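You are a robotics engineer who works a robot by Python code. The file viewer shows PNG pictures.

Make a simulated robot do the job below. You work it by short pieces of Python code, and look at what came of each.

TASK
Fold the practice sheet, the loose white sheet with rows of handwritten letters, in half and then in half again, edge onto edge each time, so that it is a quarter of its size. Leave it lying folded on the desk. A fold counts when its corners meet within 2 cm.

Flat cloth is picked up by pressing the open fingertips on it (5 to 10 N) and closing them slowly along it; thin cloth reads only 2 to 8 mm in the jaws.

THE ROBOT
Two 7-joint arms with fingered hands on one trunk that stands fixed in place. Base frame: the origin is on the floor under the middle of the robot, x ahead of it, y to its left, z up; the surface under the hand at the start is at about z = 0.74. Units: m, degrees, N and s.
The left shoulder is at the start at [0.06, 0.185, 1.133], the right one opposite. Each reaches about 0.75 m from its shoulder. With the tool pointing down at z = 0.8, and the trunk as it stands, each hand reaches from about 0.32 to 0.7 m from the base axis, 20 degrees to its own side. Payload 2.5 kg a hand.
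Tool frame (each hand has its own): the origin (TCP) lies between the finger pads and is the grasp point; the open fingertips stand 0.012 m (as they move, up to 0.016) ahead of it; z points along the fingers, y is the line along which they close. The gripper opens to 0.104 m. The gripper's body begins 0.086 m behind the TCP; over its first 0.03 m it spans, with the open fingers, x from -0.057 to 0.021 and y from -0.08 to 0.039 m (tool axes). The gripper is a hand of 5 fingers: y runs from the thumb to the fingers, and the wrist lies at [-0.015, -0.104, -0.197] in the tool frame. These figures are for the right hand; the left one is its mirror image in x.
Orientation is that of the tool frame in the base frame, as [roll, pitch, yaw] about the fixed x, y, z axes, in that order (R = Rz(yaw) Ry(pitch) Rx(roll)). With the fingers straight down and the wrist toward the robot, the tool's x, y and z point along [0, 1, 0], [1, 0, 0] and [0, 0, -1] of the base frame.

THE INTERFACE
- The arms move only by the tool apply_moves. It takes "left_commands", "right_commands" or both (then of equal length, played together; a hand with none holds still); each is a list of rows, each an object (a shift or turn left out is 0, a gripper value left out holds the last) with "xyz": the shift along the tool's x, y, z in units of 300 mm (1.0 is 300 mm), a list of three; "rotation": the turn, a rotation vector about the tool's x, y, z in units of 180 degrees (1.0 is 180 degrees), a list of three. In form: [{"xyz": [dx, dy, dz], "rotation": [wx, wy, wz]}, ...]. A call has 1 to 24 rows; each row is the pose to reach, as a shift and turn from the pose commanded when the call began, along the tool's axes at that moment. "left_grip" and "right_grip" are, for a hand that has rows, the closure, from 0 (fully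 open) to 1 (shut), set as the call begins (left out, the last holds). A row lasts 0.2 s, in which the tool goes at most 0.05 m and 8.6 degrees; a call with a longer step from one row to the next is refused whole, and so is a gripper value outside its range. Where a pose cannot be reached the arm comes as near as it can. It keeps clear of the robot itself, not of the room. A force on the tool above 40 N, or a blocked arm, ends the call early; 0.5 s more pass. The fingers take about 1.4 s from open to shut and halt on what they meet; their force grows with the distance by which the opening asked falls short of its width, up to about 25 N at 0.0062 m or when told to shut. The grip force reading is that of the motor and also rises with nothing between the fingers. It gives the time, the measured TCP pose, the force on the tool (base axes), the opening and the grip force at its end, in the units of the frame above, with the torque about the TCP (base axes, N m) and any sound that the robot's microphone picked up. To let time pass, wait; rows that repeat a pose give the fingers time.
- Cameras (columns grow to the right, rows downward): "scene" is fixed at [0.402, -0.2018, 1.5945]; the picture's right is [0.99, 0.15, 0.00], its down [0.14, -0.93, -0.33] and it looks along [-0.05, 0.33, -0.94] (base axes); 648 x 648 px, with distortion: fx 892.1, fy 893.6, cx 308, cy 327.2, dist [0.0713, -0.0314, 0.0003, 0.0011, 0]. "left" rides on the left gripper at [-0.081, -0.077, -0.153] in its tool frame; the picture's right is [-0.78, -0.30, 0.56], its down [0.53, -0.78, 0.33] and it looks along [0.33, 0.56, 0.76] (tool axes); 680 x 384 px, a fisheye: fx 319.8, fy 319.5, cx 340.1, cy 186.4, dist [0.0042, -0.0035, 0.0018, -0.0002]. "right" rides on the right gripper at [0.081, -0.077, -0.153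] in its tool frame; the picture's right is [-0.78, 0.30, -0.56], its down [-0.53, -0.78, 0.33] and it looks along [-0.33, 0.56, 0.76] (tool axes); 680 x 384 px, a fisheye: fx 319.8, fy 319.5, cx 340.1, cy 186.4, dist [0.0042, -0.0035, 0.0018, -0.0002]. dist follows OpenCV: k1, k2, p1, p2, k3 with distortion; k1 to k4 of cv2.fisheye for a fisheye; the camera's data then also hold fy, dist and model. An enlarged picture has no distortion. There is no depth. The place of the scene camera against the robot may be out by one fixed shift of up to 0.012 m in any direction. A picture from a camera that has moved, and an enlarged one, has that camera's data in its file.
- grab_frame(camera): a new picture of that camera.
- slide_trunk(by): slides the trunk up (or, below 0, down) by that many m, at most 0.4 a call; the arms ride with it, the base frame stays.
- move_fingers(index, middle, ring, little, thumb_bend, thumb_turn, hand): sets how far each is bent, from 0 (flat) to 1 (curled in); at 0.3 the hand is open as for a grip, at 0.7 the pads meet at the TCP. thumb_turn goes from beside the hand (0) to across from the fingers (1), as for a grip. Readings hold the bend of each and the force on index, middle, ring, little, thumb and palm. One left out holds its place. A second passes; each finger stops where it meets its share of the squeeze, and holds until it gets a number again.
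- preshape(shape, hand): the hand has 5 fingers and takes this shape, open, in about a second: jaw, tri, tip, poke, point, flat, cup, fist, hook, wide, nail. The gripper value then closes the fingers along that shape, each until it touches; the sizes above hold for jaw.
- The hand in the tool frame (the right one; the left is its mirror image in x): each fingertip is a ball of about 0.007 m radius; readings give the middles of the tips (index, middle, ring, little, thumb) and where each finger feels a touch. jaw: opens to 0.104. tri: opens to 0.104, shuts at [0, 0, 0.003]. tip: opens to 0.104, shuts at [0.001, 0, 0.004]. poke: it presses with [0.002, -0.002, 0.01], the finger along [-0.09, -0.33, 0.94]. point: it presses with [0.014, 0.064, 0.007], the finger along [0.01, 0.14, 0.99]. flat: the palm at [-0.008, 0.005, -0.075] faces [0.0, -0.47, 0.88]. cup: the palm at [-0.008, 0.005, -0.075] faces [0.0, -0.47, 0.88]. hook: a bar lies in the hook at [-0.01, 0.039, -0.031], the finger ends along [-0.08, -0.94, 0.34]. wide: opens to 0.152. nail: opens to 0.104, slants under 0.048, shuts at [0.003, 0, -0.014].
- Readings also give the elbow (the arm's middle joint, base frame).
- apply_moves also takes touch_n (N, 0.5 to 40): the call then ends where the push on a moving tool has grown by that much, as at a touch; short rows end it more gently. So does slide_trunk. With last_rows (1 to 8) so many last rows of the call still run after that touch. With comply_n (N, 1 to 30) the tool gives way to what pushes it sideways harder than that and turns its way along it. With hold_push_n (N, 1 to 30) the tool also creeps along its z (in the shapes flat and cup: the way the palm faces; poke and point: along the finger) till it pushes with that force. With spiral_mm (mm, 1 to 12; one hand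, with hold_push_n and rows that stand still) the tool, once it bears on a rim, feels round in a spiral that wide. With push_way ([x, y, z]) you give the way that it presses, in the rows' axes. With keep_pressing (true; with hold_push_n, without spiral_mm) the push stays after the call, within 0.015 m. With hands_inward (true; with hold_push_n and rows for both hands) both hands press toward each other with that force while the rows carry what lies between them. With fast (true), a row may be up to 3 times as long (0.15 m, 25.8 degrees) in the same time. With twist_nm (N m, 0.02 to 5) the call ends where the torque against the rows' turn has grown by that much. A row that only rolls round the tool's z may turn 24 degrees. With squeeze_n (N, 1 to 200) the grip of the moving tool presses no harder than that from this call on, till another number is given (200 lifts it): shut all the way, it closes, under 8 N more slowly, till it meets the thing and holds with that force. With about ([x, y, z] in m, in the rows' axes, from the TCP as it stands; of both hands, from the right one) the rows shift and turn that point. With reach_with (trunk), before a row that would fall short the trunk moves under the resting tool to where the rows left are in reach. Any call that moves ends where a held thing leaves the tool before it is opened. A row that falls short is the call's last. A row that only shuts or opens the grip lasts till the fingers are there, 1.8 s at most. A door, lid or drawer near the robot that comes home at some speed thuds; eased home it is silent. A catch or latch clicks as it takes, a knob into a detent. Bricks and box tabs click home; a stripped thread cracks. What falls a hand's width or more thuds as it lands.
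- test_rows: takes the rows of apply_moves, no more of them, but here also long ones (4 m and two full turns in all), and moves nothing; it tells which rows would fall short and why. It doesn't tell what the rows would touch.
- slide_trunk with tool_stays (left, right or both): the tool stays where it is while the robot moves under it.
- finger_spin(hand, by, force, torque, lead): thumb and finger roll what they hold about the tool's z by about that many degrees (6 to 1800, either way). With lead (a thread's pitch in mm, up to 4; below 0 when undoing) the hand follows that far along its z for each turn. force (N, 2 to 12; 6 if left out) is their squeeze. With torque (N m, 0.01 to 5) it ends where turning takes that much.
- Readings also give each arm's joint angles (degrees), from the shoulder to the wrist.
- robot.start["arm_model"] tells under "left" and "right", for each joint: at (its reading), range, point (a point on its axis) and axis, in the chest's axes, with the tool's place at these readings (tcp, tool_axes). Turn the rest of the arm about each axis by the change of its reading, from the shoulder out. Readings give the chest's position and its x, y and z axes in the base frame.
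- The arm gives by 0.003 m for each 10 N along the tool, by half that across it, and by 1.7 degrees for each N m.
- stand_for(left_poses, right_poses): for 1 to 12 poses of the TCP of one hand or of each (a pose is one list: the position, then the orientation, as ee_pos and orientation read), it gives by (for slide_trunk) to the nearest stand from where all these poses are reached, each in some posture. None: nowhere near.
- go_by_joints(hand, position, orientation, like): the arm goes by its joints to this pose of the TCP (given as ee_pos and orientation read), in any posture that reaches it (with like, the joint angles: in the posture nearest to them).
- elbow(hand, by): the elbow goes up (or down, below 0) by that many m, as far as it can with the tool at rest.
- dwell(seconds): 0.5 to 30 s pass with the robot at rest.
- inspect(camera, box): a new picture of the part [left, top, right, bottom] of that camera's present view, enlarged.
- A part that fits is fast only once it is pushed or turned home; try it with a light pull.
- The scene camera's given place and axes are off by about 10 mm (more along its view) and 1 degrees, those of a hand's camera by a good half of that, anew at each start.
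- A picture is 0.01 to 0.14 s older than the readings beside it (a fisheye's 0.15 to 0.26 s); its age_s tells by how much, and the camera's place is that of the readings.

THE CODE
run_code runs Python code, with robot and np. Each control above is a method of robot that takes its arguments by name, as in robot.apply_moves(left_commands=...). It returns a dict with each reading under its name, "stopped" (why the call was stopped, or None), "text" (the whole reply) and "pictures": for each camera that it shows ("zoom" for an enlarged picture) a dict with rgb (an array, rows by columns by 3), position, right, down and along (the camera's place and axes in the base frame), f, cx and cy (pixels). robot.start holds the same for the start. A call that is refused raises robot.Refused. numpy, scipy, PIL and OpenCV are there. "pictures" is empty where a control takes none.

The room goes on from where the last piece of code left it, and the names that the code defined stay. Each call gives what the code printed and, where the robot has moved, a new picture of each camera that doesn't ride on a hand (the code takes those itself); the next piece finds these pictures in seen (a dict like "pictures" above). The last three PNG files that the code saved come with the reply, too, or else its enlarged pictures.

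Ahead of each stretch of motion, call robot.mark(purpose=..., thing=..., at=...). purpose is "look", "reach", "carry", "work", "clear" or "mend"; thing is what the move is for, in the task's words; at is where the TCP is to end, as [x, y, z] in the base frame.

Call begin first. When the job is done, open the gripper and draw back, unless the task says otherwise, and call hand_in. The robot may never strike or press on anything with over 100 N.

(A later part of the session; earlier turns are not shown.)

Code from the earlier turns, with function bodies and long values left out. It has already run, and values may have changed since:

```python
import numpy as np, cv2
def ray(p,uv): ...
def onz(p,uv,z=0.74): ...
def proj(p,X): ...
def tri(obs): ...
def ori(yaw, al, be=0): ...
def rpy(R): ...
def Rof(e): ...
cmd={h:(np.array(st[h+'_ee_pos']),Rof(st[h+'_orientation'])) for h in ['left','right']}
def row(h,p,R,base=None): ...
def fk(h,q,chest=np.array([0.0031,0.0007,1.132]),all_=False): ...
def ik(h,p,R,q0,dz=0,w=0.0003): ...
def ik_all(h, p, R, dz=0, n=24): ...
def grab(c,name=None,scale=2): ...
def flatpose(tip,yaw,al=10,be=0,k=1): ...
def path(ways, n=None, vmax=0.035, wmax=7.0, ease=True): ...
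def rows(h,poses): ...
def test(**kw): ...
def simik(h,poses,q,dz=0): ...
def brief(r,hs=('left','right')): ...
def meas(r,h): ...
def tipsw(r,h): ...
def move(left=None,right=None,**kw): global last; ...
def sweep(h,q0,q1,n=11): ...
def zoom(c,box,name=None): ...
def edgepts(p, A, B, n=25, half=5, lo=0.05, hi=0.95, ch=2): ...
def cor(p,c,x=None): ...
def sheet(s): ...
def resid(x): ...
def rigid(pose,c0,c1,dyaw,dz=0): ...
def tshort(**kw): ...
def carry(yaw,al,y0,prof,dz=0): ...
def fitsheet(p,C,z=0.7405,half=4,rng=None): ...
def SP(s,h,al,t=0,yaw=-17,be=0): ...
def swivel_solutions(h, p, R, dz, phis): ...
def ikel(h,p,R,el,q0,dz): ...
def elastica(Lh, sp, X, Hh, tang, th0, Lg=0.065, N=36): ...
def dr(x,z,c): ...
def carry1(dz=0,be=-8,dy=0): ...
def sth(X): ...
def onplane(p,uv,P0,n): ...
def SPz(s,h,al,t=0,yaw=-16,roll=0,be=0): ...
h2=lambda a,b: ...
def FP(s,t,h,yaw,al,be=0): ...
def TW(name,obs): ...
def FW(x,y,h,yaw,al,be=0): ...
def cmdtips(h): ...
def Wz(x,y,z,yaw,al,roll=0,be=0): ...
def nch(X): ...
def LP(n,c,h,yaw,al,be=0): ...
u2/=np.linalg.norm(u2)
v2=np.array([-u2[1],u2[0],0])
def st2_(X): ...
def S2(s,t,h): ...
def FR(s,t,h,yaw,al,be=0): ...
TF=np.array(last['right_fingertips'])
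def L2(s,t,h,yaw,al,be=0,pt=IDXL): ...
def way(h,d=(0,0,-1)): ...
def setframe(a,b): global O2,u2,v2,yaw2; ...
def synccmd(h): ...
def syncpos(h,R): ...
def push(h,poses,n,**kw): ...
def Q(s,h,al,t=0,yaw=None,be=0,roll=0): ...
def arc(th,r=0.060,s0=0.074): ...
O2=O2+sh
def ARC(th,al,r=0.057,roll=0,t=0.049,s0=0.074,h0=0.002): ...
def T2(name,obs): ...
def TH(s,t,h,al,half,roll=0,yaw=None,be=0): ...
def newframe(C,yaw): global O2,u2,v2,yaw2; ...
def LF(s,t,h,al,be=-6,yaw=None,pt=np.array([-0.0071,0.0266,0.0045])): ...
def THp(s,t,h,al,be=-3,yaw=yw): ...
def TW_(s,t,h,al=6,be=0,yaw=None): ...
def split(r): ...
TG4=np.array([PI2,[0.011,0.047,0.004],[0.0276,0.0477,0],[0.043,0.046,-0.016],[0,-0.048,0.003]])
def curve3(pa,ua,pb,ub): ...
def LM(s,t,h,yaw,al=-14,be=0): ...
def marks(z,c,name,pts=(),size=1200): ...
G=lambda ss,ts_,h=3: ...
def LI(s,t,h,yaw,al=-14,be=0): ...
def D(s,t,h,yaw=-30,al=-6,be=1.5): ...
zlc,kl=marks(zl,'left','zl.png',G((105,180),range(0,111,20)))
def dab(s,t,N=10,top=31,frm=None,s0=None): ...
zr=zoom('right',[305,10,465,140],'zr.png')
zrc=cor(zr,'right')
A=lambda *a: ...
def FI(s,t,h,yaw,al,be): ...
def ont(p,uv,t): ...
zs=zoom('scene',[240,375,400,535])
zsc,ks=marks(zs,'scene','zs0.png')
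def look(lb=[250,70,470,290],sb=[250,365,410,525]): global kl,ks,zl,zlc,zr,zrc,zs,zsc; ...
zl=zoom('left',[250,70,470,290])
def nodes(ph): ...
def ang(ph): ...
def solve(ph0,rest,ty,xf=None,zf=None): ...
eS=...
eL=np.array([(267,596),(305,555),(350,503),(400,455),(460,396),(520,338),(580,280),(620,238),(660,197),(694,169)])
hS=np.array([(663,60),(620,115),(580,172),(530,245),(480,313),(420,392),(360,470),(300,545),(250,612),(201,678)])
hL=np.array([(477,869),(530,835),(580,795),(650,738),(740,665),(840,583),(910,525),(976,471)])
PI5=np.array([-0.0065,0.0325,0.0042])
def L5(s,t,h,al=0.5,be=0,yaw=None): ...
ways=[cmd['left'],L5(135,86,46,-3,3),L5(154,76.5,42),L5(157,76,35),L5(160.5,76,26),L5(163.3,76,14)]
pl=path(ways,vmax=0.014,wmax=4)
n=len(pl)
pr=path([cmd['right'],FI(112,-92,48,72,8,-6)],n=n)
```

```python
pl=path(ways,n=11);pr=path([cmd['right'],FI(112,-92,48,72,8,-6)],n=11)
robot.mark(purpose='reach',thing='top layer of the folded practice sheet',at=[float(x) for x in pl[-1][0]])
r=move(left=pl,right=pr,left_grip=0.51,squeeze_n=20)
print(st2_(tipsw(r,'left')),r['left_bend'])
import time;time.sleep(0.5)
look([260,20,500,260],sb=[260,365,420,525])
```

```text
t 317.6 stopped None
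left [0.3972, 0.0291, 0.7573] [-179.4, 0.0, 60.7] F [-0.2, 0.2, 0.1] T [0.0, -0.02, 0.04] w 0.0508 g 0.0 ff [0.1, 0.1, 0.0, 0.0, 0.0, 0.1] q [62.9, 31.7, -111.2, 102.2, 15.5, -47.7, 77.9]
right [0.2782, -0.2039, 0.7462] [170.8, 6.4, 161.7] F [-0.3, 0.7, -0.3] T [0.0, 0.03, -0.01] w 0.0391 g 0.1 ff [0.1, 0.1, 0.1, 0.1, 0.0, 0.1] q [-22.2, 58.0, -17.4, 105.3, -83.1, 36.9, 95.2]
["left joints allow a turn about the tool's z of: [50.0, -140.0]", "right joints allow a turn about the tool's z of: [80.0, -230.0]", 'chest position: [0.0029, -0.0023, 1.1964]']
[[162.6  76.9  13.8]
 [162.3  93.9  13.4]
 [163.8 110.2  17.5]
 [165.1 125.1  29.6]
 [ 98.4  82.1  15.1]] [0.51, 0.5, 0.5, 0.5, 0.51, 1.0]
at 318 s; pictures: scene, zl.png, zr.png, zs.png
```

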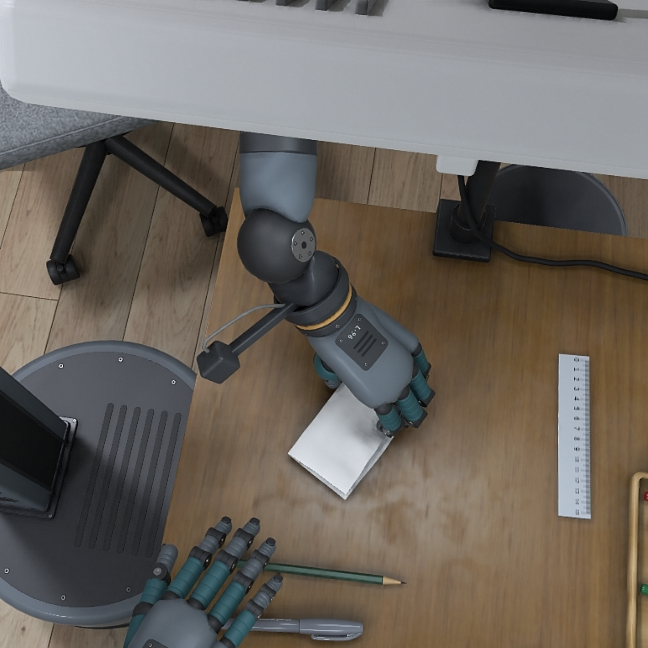

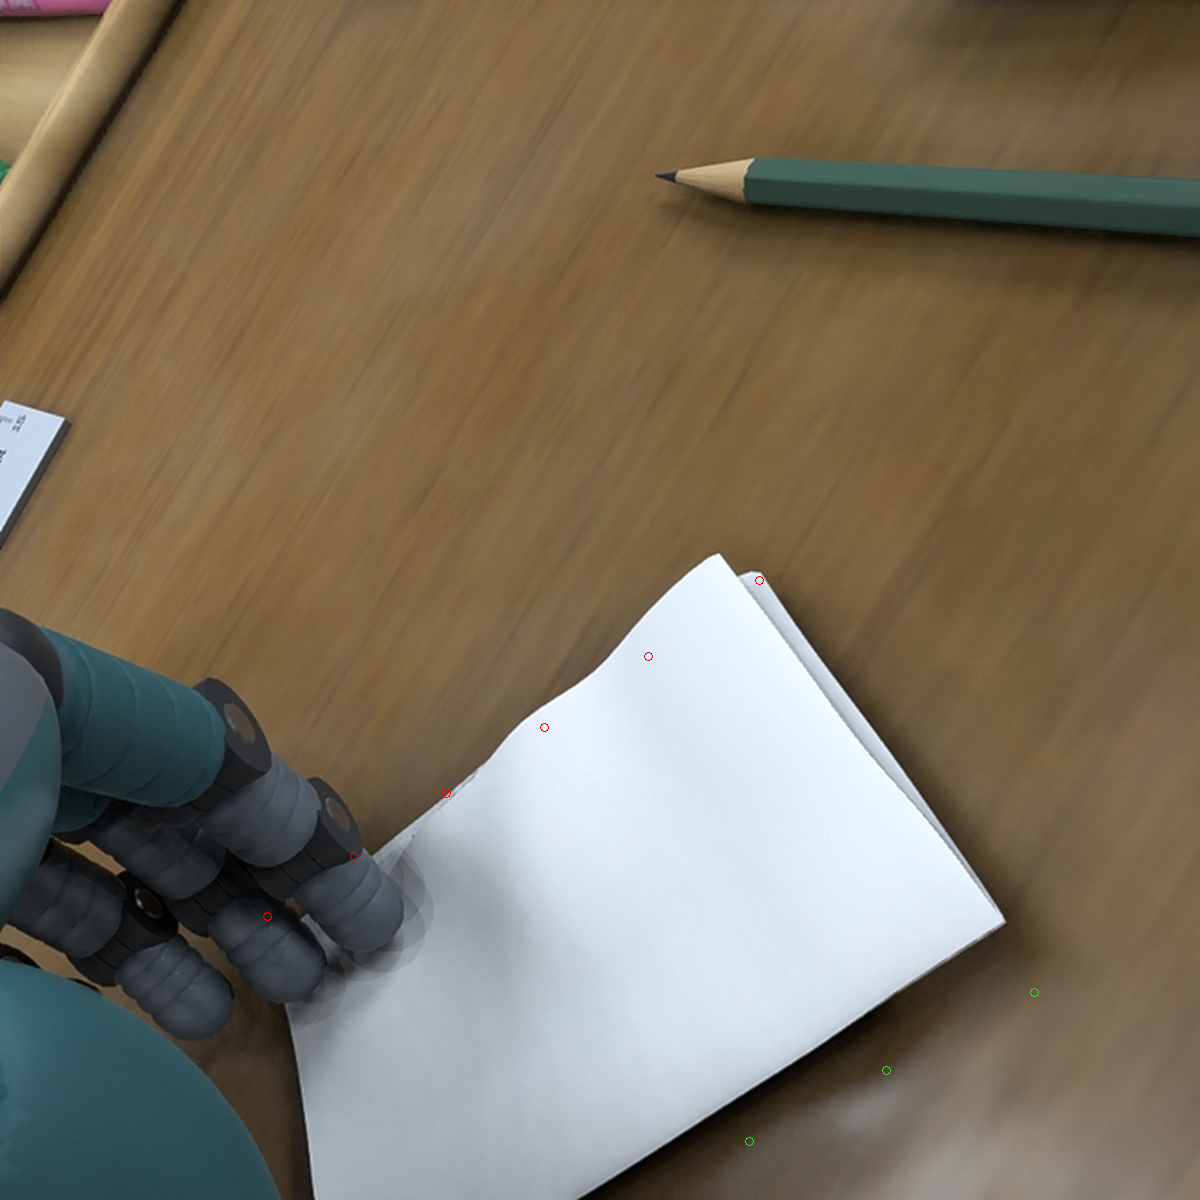

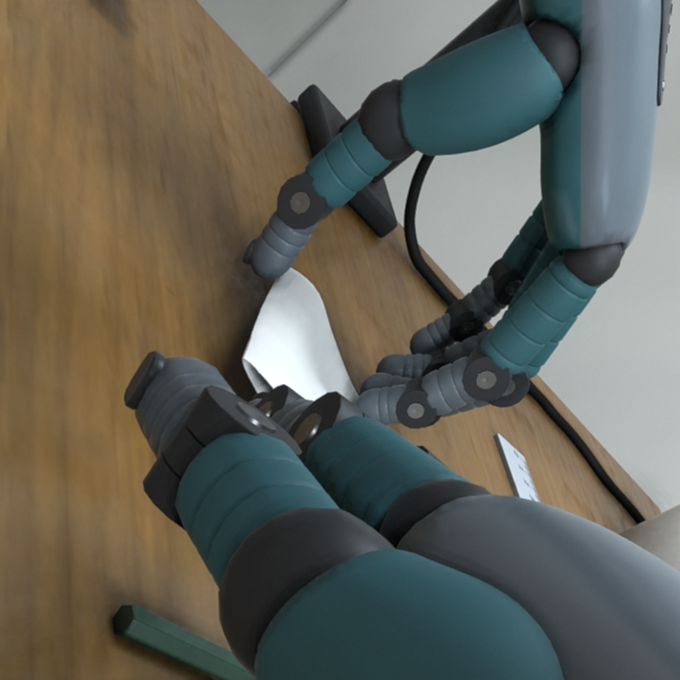

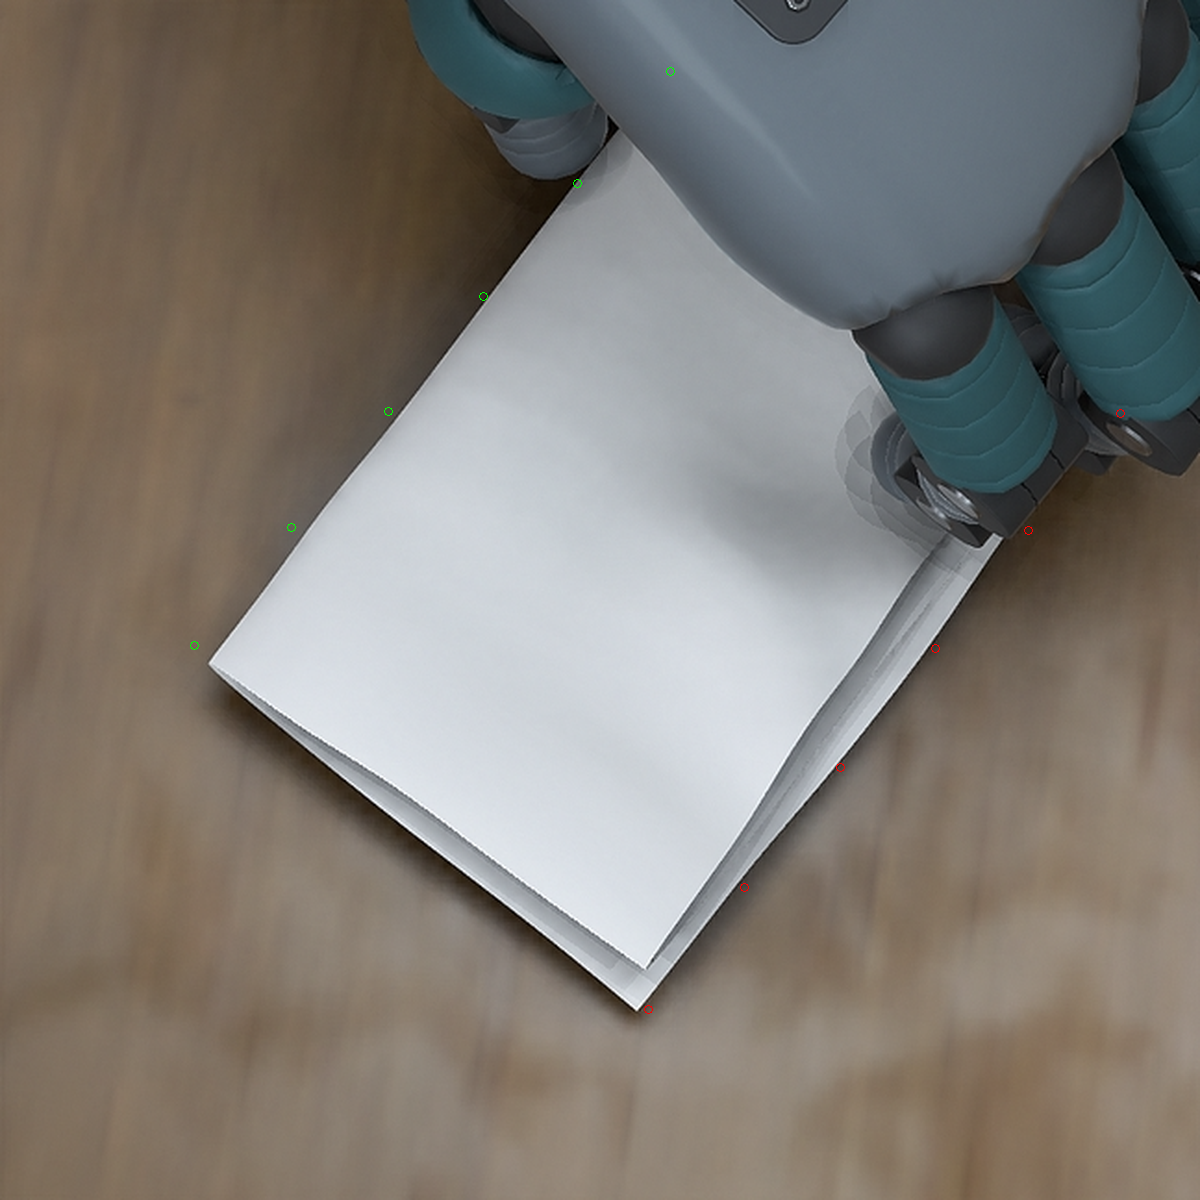

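```python
def look2():
    global zl,zr,zs,zlc,zrc,zsc,kl,ks,kr
    zl=zoom('left',[270,100,510,340]);zlc,kl=marks(zl,'left','zl.png',G((105,180),range(0,111,20)))
    zr=zoom('right',[360,60,450,150]);zrc,kr=marks(zr,'right','zr.png',[],size=900)
    zs=zoom('scene',[260,365,420,525]);zsc,ks=marks(zs,'scene','zs.png',G((105,180),range(0,111,20)))
look2()
```

```text
at 318 s; pictures: zl.png, zr.png, zs.png
```

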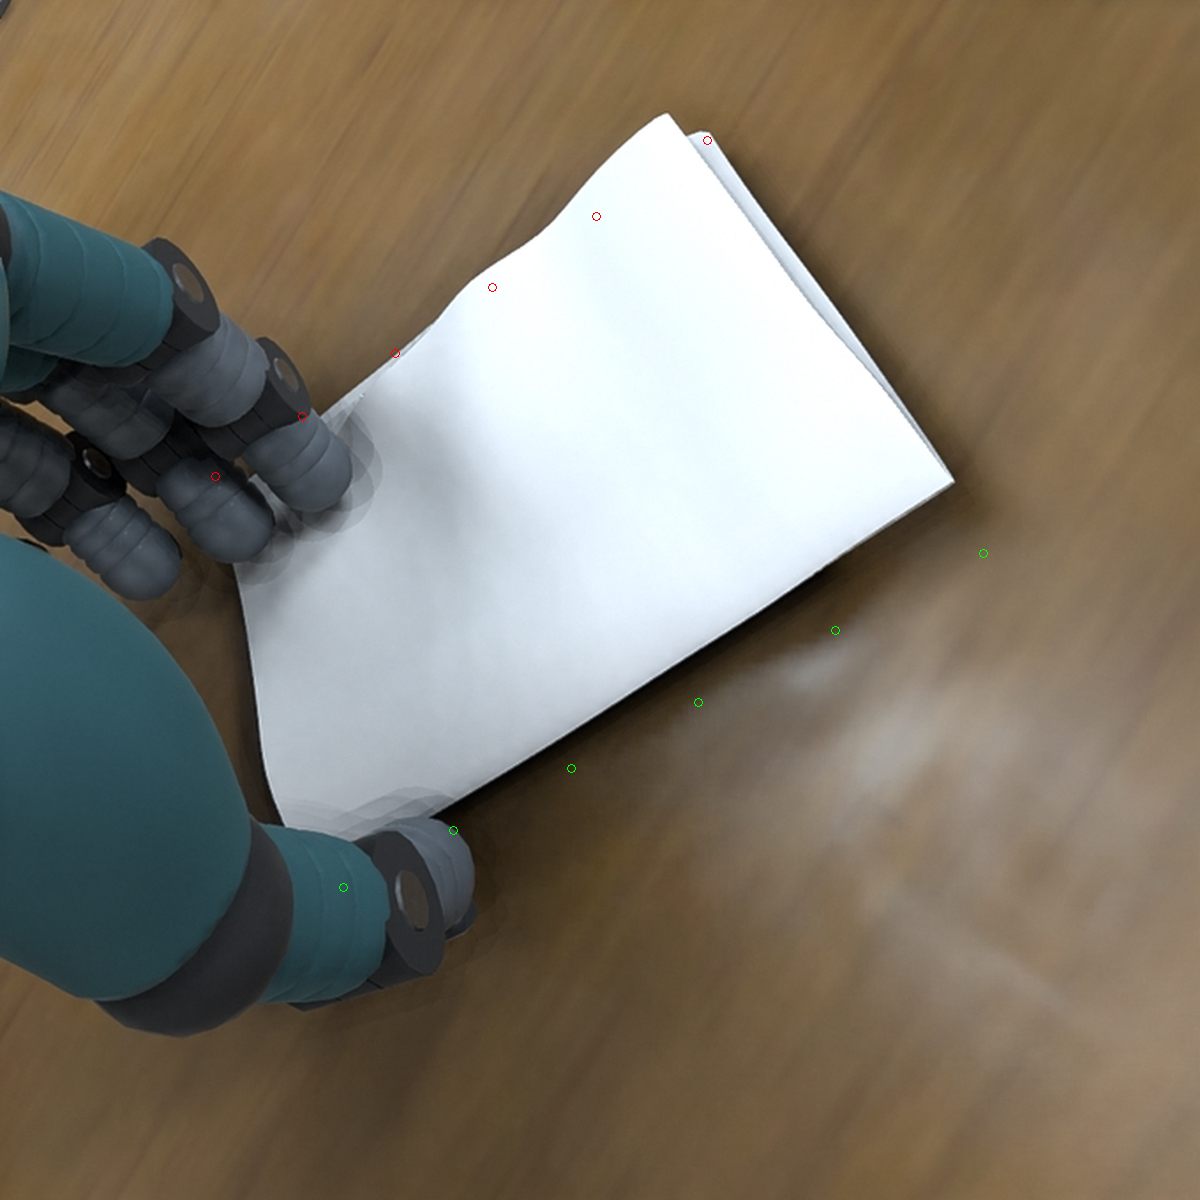

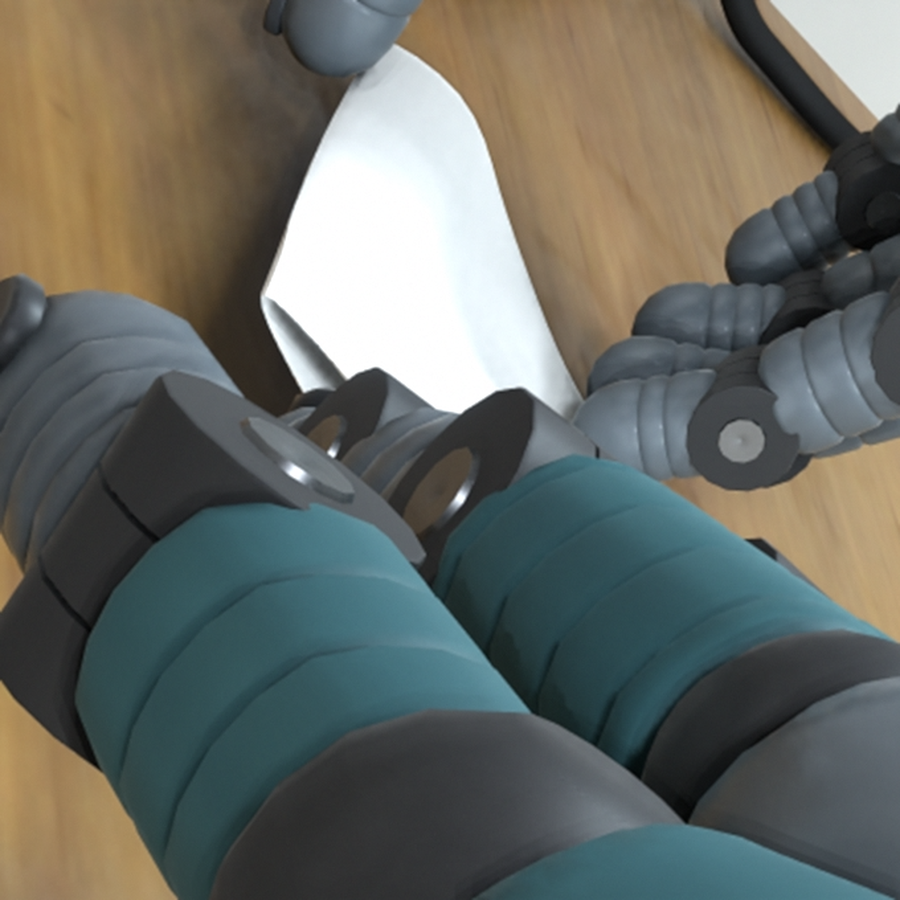

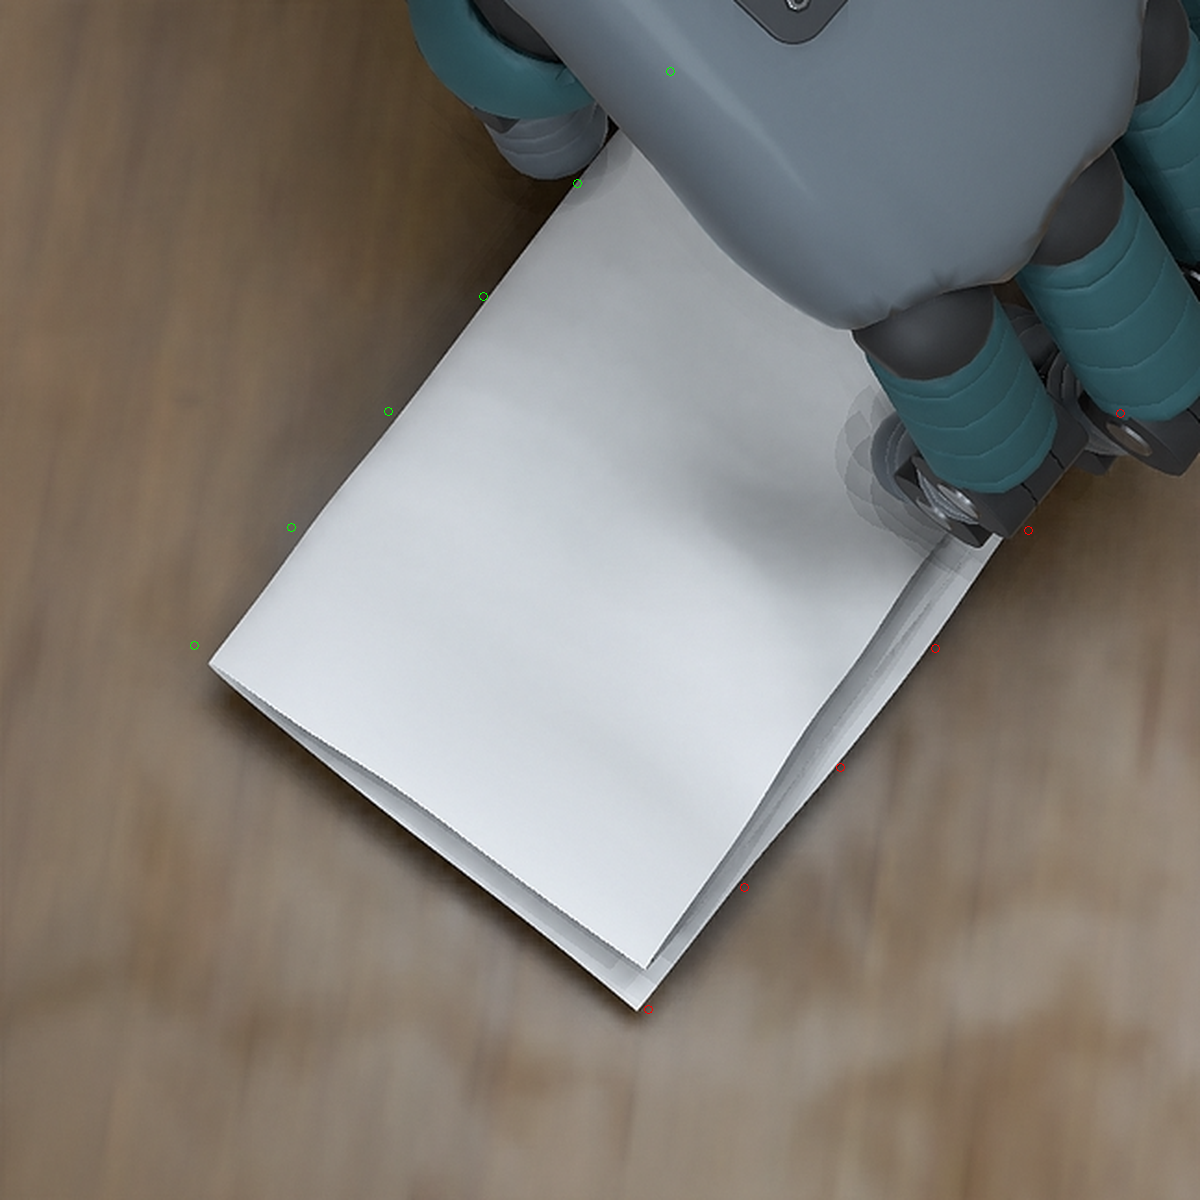

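```python
hS=np.array([(600,154),(560,205),(490,298),(420,388),(340,492),(270,585),(210,663)])
hL=np.array([(400,838),(437,816),(520,765),(620,700),(720,637),(830,563),(954,482)])
print(curve3(zsc,hS/ks,zlc,hL/kl))
# left edge: right camera silhouette vs left camera
lR=np.array([(395,45),(425,62),(455,90),(478,125),(495,170),(515,235),(545,325),(575,400)])
lL=np.array([(283,825),(272,795),(262,750),(254,690),(245,630),(234,570)])
print(ont(zrc,lR/kr,100))
print(ont(zlc,lL/kl,100))
print(curve3(zrc,lR/kr,zlc,lL/kl))
T2('TR',[(zsc,A(647,968)/ks),(zlc,A(668,114)/kl)]);T2('BR',[(zsc,A(637,1009)/ks),(zlc,A(708,132)/kl)])
eS=np.array([(945,540),(900,597),(850,668),(795,750),(760,810),(700,895)])
eL=np.array([(335,430),(365,394),(400,358),(435,322),(470,282),(540,233),(600,168),(668,114)])
print(curve3(zsc,eS/ks,zlc,eL/kl))
```

```text
[[105.8  83.5   8.8   0.2]
 [106.1  74.7   9.3   0. ]
 [107.   58.8   9.9   0.2]
 [107.7  43.4  11.4   0. ]
 [108.6  25.8  12.8   0.1]
 [109.5  10.6  14.2   0. ]
 [110.2  -2.   15.1   0.4]]
[[107.5 100.   12.7]
 [111.7 100.   14.5]
 [117.1 100.   15.5]
 [122.7 100.   15.3]
 [128.9 100.   13.6]
 [137.7 100.   10.7]
 [150.3 100.    6.8]
 [161.5 100.    4. ]]
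[[113.7 100.   14.2]
 [118.2 100.   14.8]
 [125.5 100.   14. ]
 [136.  100.   11.3]
 [147.3 100.    8.7]
 [159.3 100.    6.5]]
[[110.4  99.3  14.1   6.3]
 [112.5  99.3  15.    1.7]
 [117.   99.4  15.7   0.1]
 [122.6  99.2  15.5   0.1]
 [128.8  99.6  13.8   0.1]
 [137.7 100.2  10.6   0.1]
 [150.5 101.1   6.5   0. ]
 [161.7 102.    3.3   0.6]]
TR [177.9   2.2  16.8] [0.1 0.1]
BR [179.1  -1.    5.9] [0.2 0.2]
[[172.6  71.3   6.2   0.2]
 [173.   61.1   9.6   0.1]
 [173.9  49.1  12.3   0. ]
 [175.1  36.   14.3   0.1]
 [176.2  27.4  12.9   0.1]
 [177.3  13.6  16.4   0.1]]
at 318 s; pictures: none, as the robot has not moved
```

```python
robot.mark(purpose='work',thing='fold of the practice sheet: curve the sprung top layer down',at=[float(x) for x in cmd['left'][0]+[0,0,-0.003]])
r=push('left',[cmd['left']]*4,2.5)
print(st2_(tipsw(r,'left')),r['left_bend'],split(r))
if r['left_finger forces'][4]<1.2:
    r=robot.move_fingers(index=0.565,middle=0.57,ring=0.57,little=0.57,hand='left');last=r;brief(r,('left',))
    print(st2_(tipsw(r,'left')),r['left_bend'],split(r))
time.sleep(0.4);look2()
```

```text
t 318.7 stopped None
left [0.3966, 0.0285, 0.7537] [-179.4, -0.1, 60.7] F [-0.2, -0.1, 0.6] T [0.0, -0.02, 0.02] w 0.0508 g 0.1 ff [0.0, 0.0, 0.0, 0.0, 0.0, 0.1] q [62.2, 31.6, -111.2, 101.7, 14.9, -47.4, 78.1]
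right [0.2782, -0.2039, 0.7462] [170.8, 6.5, 161.7] F [-0.9, -0.1, -0.4] T [0.03, 0.01, -0.02] w 0.0391 g 0.1 ff [0.0, 0.1, 0.0, 0.0, 0.0, 0.1] q [-22.1, 57.9, -17.4, 105.3, -83.1, 36.9, 95.2]
["left joints allow a turn about the tool's z of: [50.0, -140.0]", 'chest position: [0.0029, -0.0024, 1.1964]']
[[162.4  76.1  10.2]
 [162.   93.1   9.8]
 [163.5 109.4  13.9]
 [164.9 124.3  26.1]
 [ 98.2  81.2  11.5]] [0.51, 0.51, 0.5, 0.5, 0.51, 1.0] (np.float64(0.6), np.float64(0.0))
t 319.6 stopped None
left [0.3964, 0.0284, 0.7537] [-179.4, 0.0, 60.7] F [0.3, 0.7, 0.0] T [-0.06, 0.0, 0.01] w 0.045 g 0.1 ff [0.0, 0.0, 0.0, 0.0, 0.0, 0.0] q [62.2, 31.6, -111.2, 101.7, 14.9, -47.4, 78.1]
['chest position: [0.0029, -0.0024, 1.1964]']
[[156.8  75.5  10.3]
 [156.7  93.4   9.9]
 [157.  108.4  14.4]
 [158.5 124.2  25.9]
 [ 96.1  81.4  11.9]] [0.56, 0.56, 0.56, 0.55, 0.51, 1.0] (np.float64(0.6), np.float64(-0.6))
at 320 s; pictures: scene, zl.png, zr.png, zs.png
```

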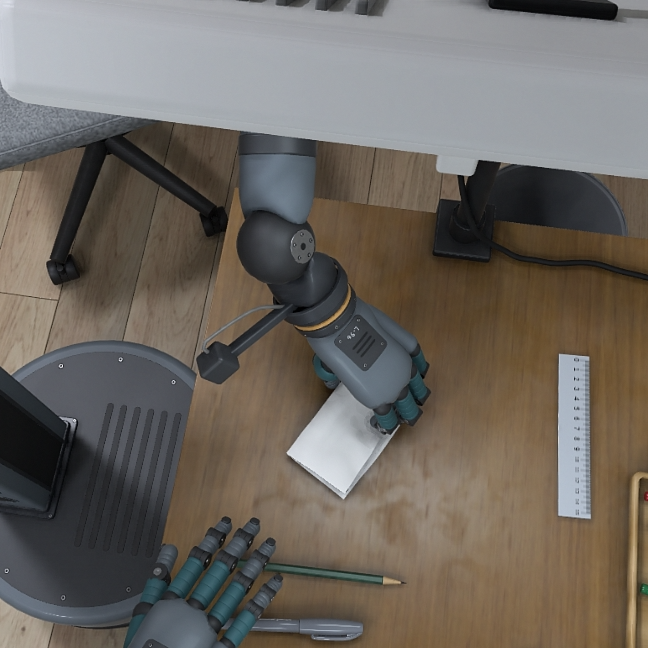

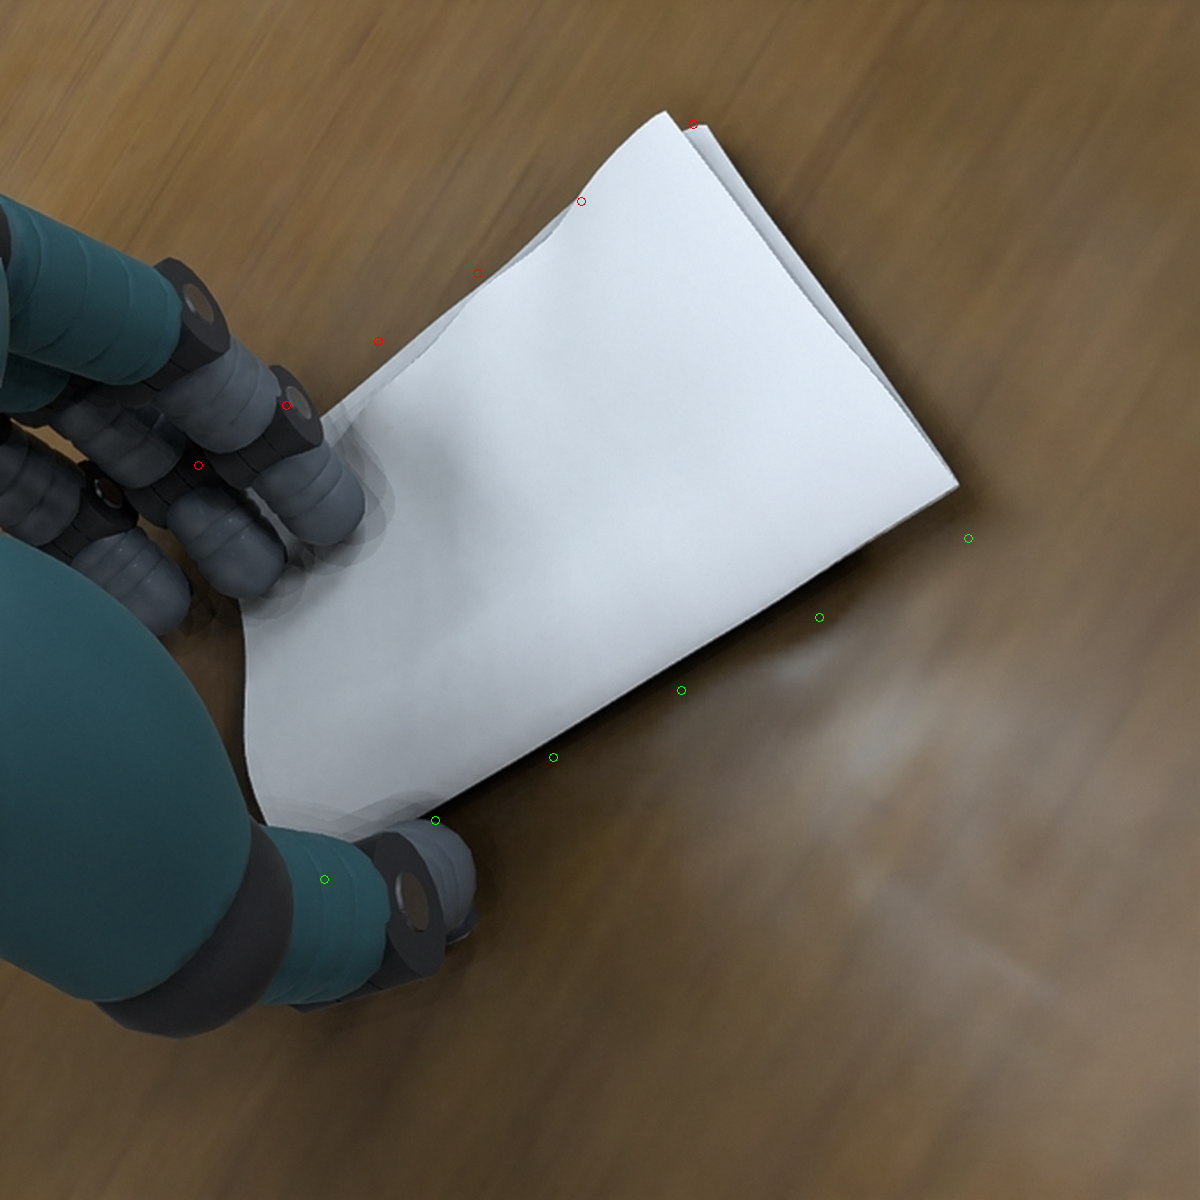

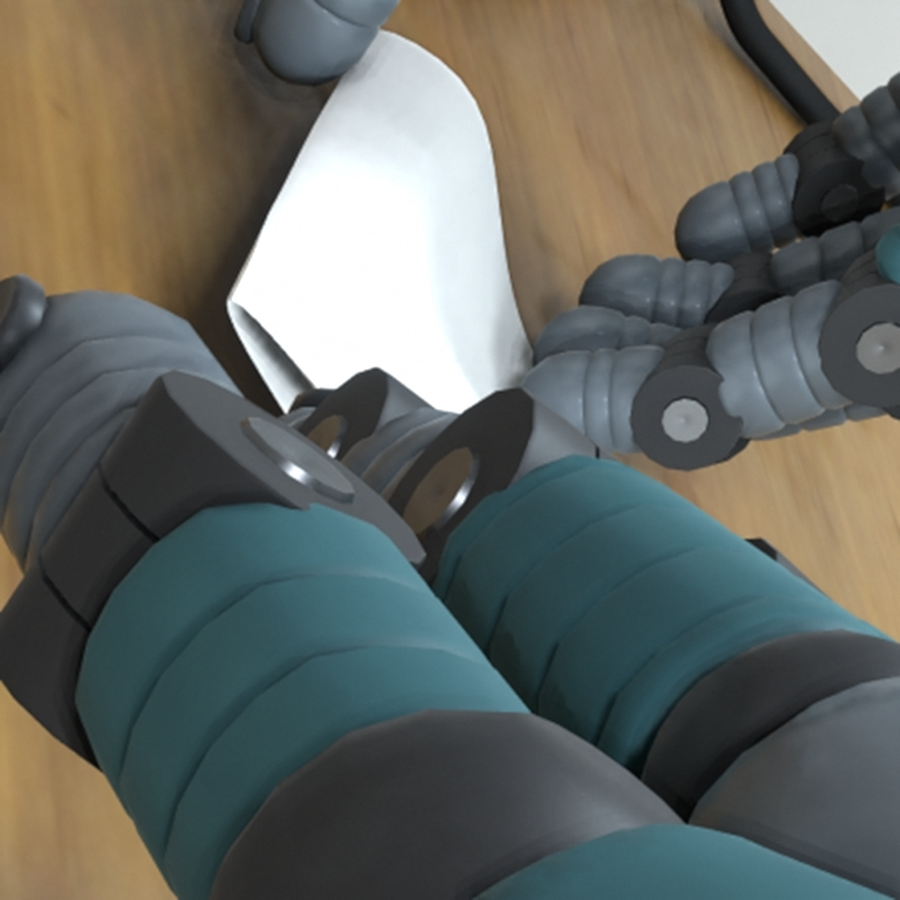

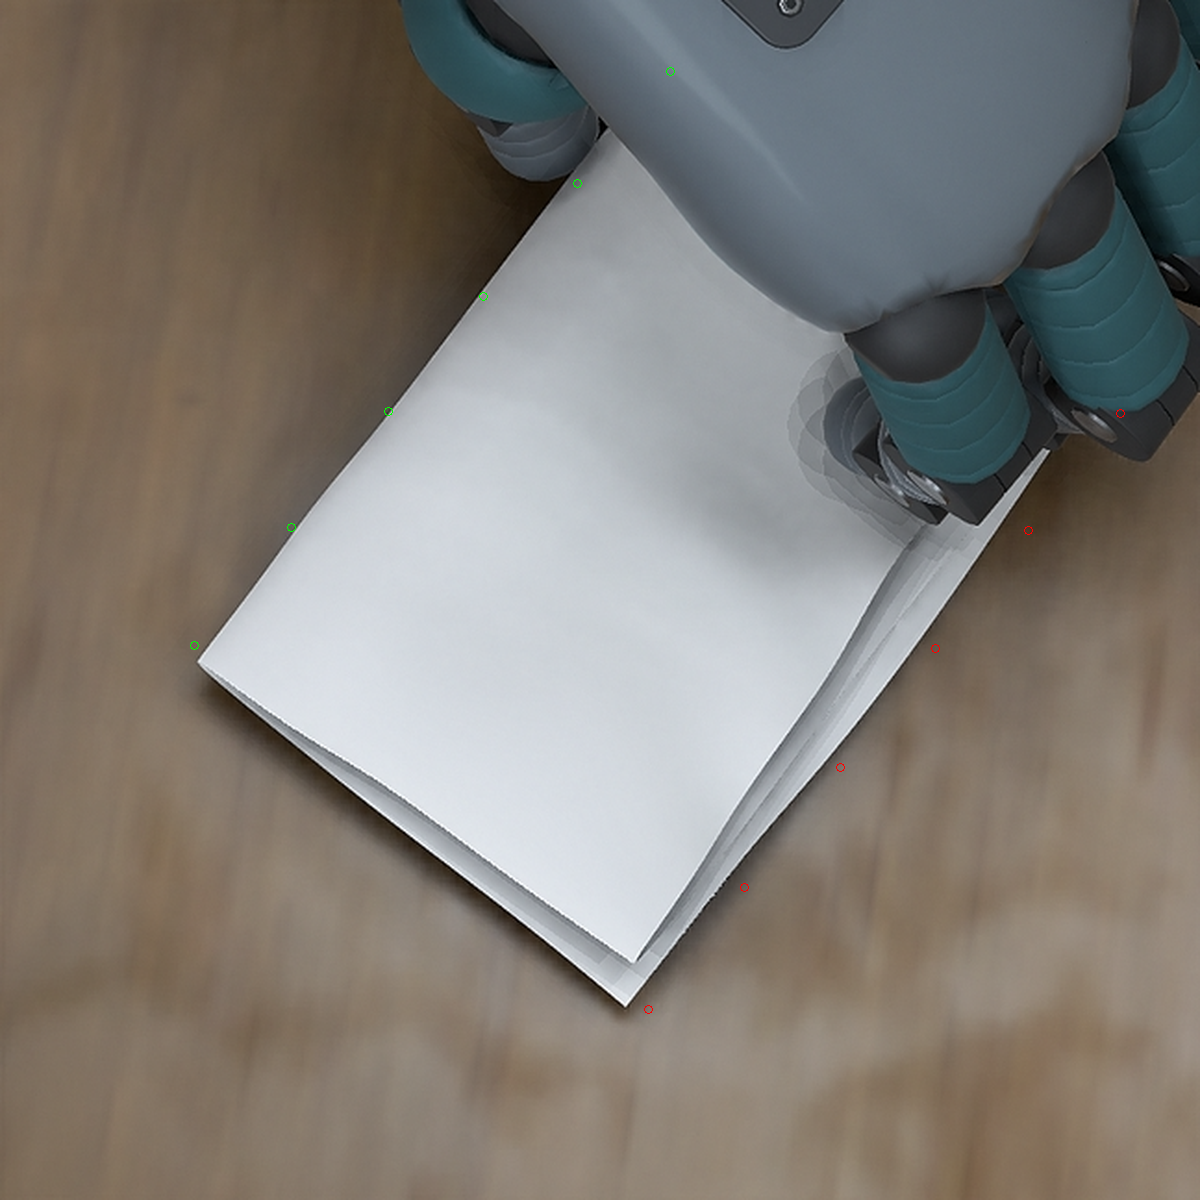

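```python
def prof(px,t=100):
    q=ont(zrc,np.array(px)/kr,t)[:,[0,2]];d=np.diff(q,axis=0);print(q.tolist());print('slopes',np.round(np.degrees(np.arctan2(d[:,1],d[:,0]))),'len',np.round(np.linalg.norm(d,axis=1),1))
prof([(382,30),(415,42),(448,65),(472,95),(486,130),(494,180),(500,235),(512,295),(530,355)])
print(ont(zlc,np.array([(266,822),(254,790),(246,750),(244,700),(244,650),(239,600)])/kl,100))
T2('TR',[(zsc,A(635,962)/ks),(zlc,A(665,112)/kl)]);T2('BR',[(zsc,A(626,1005)/ks),(zlc,A(706,125)/kl)])
eS=np.array([(915,535),(880,590),(840,662),(790,728),(745,795),(690,885)])
eL=np.array([(335,445),(365,400),(425,352),(480,288),(545,238),(600,168),(665,112)])
print(curve3(zsc,eS/ks,zlc,eL/kl))
print(st2_(onz(zsc,np.array([(1045,455),(980,545),(900,655),(800,790),(700,915)])/ks,0.7392+0.002)))
hS=np.array([(590,148),(560,186),(484,295),(390,412),(300,525),(198,661)])
hL=np.array([(390,838),(420,818),(520,760),(620,698),(720,638),(830,567),(958,485)])
print(curve3(zsc,hS/ks,zlc,hL/kl))
```

```text
[[104.9, 12.6], [108.9, 15.1], [114.0, 16.8], [119.1, 17.0], [123.9, 15.8], [129.9, 12.8], [136.4, 9.2], [144.2, 5.7], [152.5, 2.8]]
slopes [ 32.  18.   2. -14. -27. -29. -24. -19.] len [4.7 5.4 5.1 4.9 6.7 7.4 8.5 8.8]
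[[112.7 100.   14. ]
 [117.5 100.   14.7]
 [123.9 100.   13.8]
 [132.7 100.   10.5]
 [142.3 100.    6.3]
 [152.3 100.    3.2]]
TR [176.    2.1  14.6] [0. 0.]
BR [177.5  -1.5   4.3] [0. 0.]
[[169.   70.    3.8   0.1]
 [170.1  61.    5.9   0.1]
 [171.8  50.2   5.7   0.2]
 [172.4  38.6   9.6   0.2]
 [173.3  28.2   9.5   0.2]
 [175.3  14.2  13.3   0.1]]
[[175.5  89.6   2. ]
 [176.2  74.7   2. ]
 [176.9  56.6   2. ]
 [177.7  34.6   2. ]
 [177.6  13.8   2. ]]
[[104.2  83.4   8.4   0.2]
 [104.5  76.8   9.2   0.2]
 [105.7  59.2   7.5   0. ]
 [106.3  38.9   9.1   0.1]
 [107.   19.6  10.8   0. ]
 [108.3  -2.5  11.9   0.2]]
at 320 s; pictures: none, as the robot has not moved
```

```python
r=push('left',[cmd['left']]*3,2.0)
print(st2_(tipsw(r,'left')),r['left_bend'],split(r))
r=robot.move_fingers(index=0.625,middle=0.635,ring=0.635,little=0.635,hand='left');last=r;brief(r,('left',))
print(st2_(tipsw(r,'left')),r['left_bend'],split(r))
time.sleep(0.4);look2()
```

```text
t 320.4 stopped None
left [0.3968, 0.0299, 0.7529] [-179.6, -0.3, 60.7] F [0.4, 0.4, 3.3] T [-0.02, -0.06, -0.01] w 0.0448 g 0.1 ff [0.1, 0.0, 0.0, 0.0, 0.1, 0.0] q [62.1, 31.5, -111.1, 101.3, 14.7, -47.1, 78.1]
right [0.2781, -0.2039, 0.7462] [170.8, 6.5, 161.7] F [-0.3, 0.2, 0.1] T [-0.04, -0.01, -0.02] w 0.0391 g 0.2 ff [0.1, 0.0, 0.0, 0.0, 0.0, 0.0] q [-22.1, 57.9, -17.5, 105.3, -83.1, 36.9, 95.2]
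["left joints allow a turn about the tool's z of: [50.0, -140.0]", 'chest position: [0.0025, -0.0023, 1.1964]']
[[155.3  77.2   9.6]
 [155.6  94.5   9.6]
 [156.6 109.9  13.9]
 [158.1 125.7  25.4]
 [ 95.7  82.9  10.9]] [0.56, 0.56, 0.56, 0.56, 0.51, 1.0] (np.float64(2.9), np.float64(0.4))
t 321.3 stopped None
left [0.3993, 0.0279, 0.7541] [-179.8, -0.2, 60.7] F [1.1, -0.9, 2.9] T [-0.05, -0.06, 0.02] w 0.0392 g 0.1 ff [0.0, 0.1, 0.0, 0.0, 0.0, 0.1] q [62.1, 31.5, -111.0, 101.3, 14.7, -47.1, 78.1]
['chest position: [0.0027, -0.0024, 1.1964]']
[[152.2  77.    9.4]
 [151.1  93.6  10.2]
 [150.1 109.6  15.1]
 [152.  124.7  27. ]
 [ 98.   82.1  12.8]] [0.6, 0.62, 0.63, 0.62, 0.52, 1.0] (np.float64(3.1), np.float64(-0.2))
at 321 s; pictures: scene, zl.png, zr.png, zs.png
```

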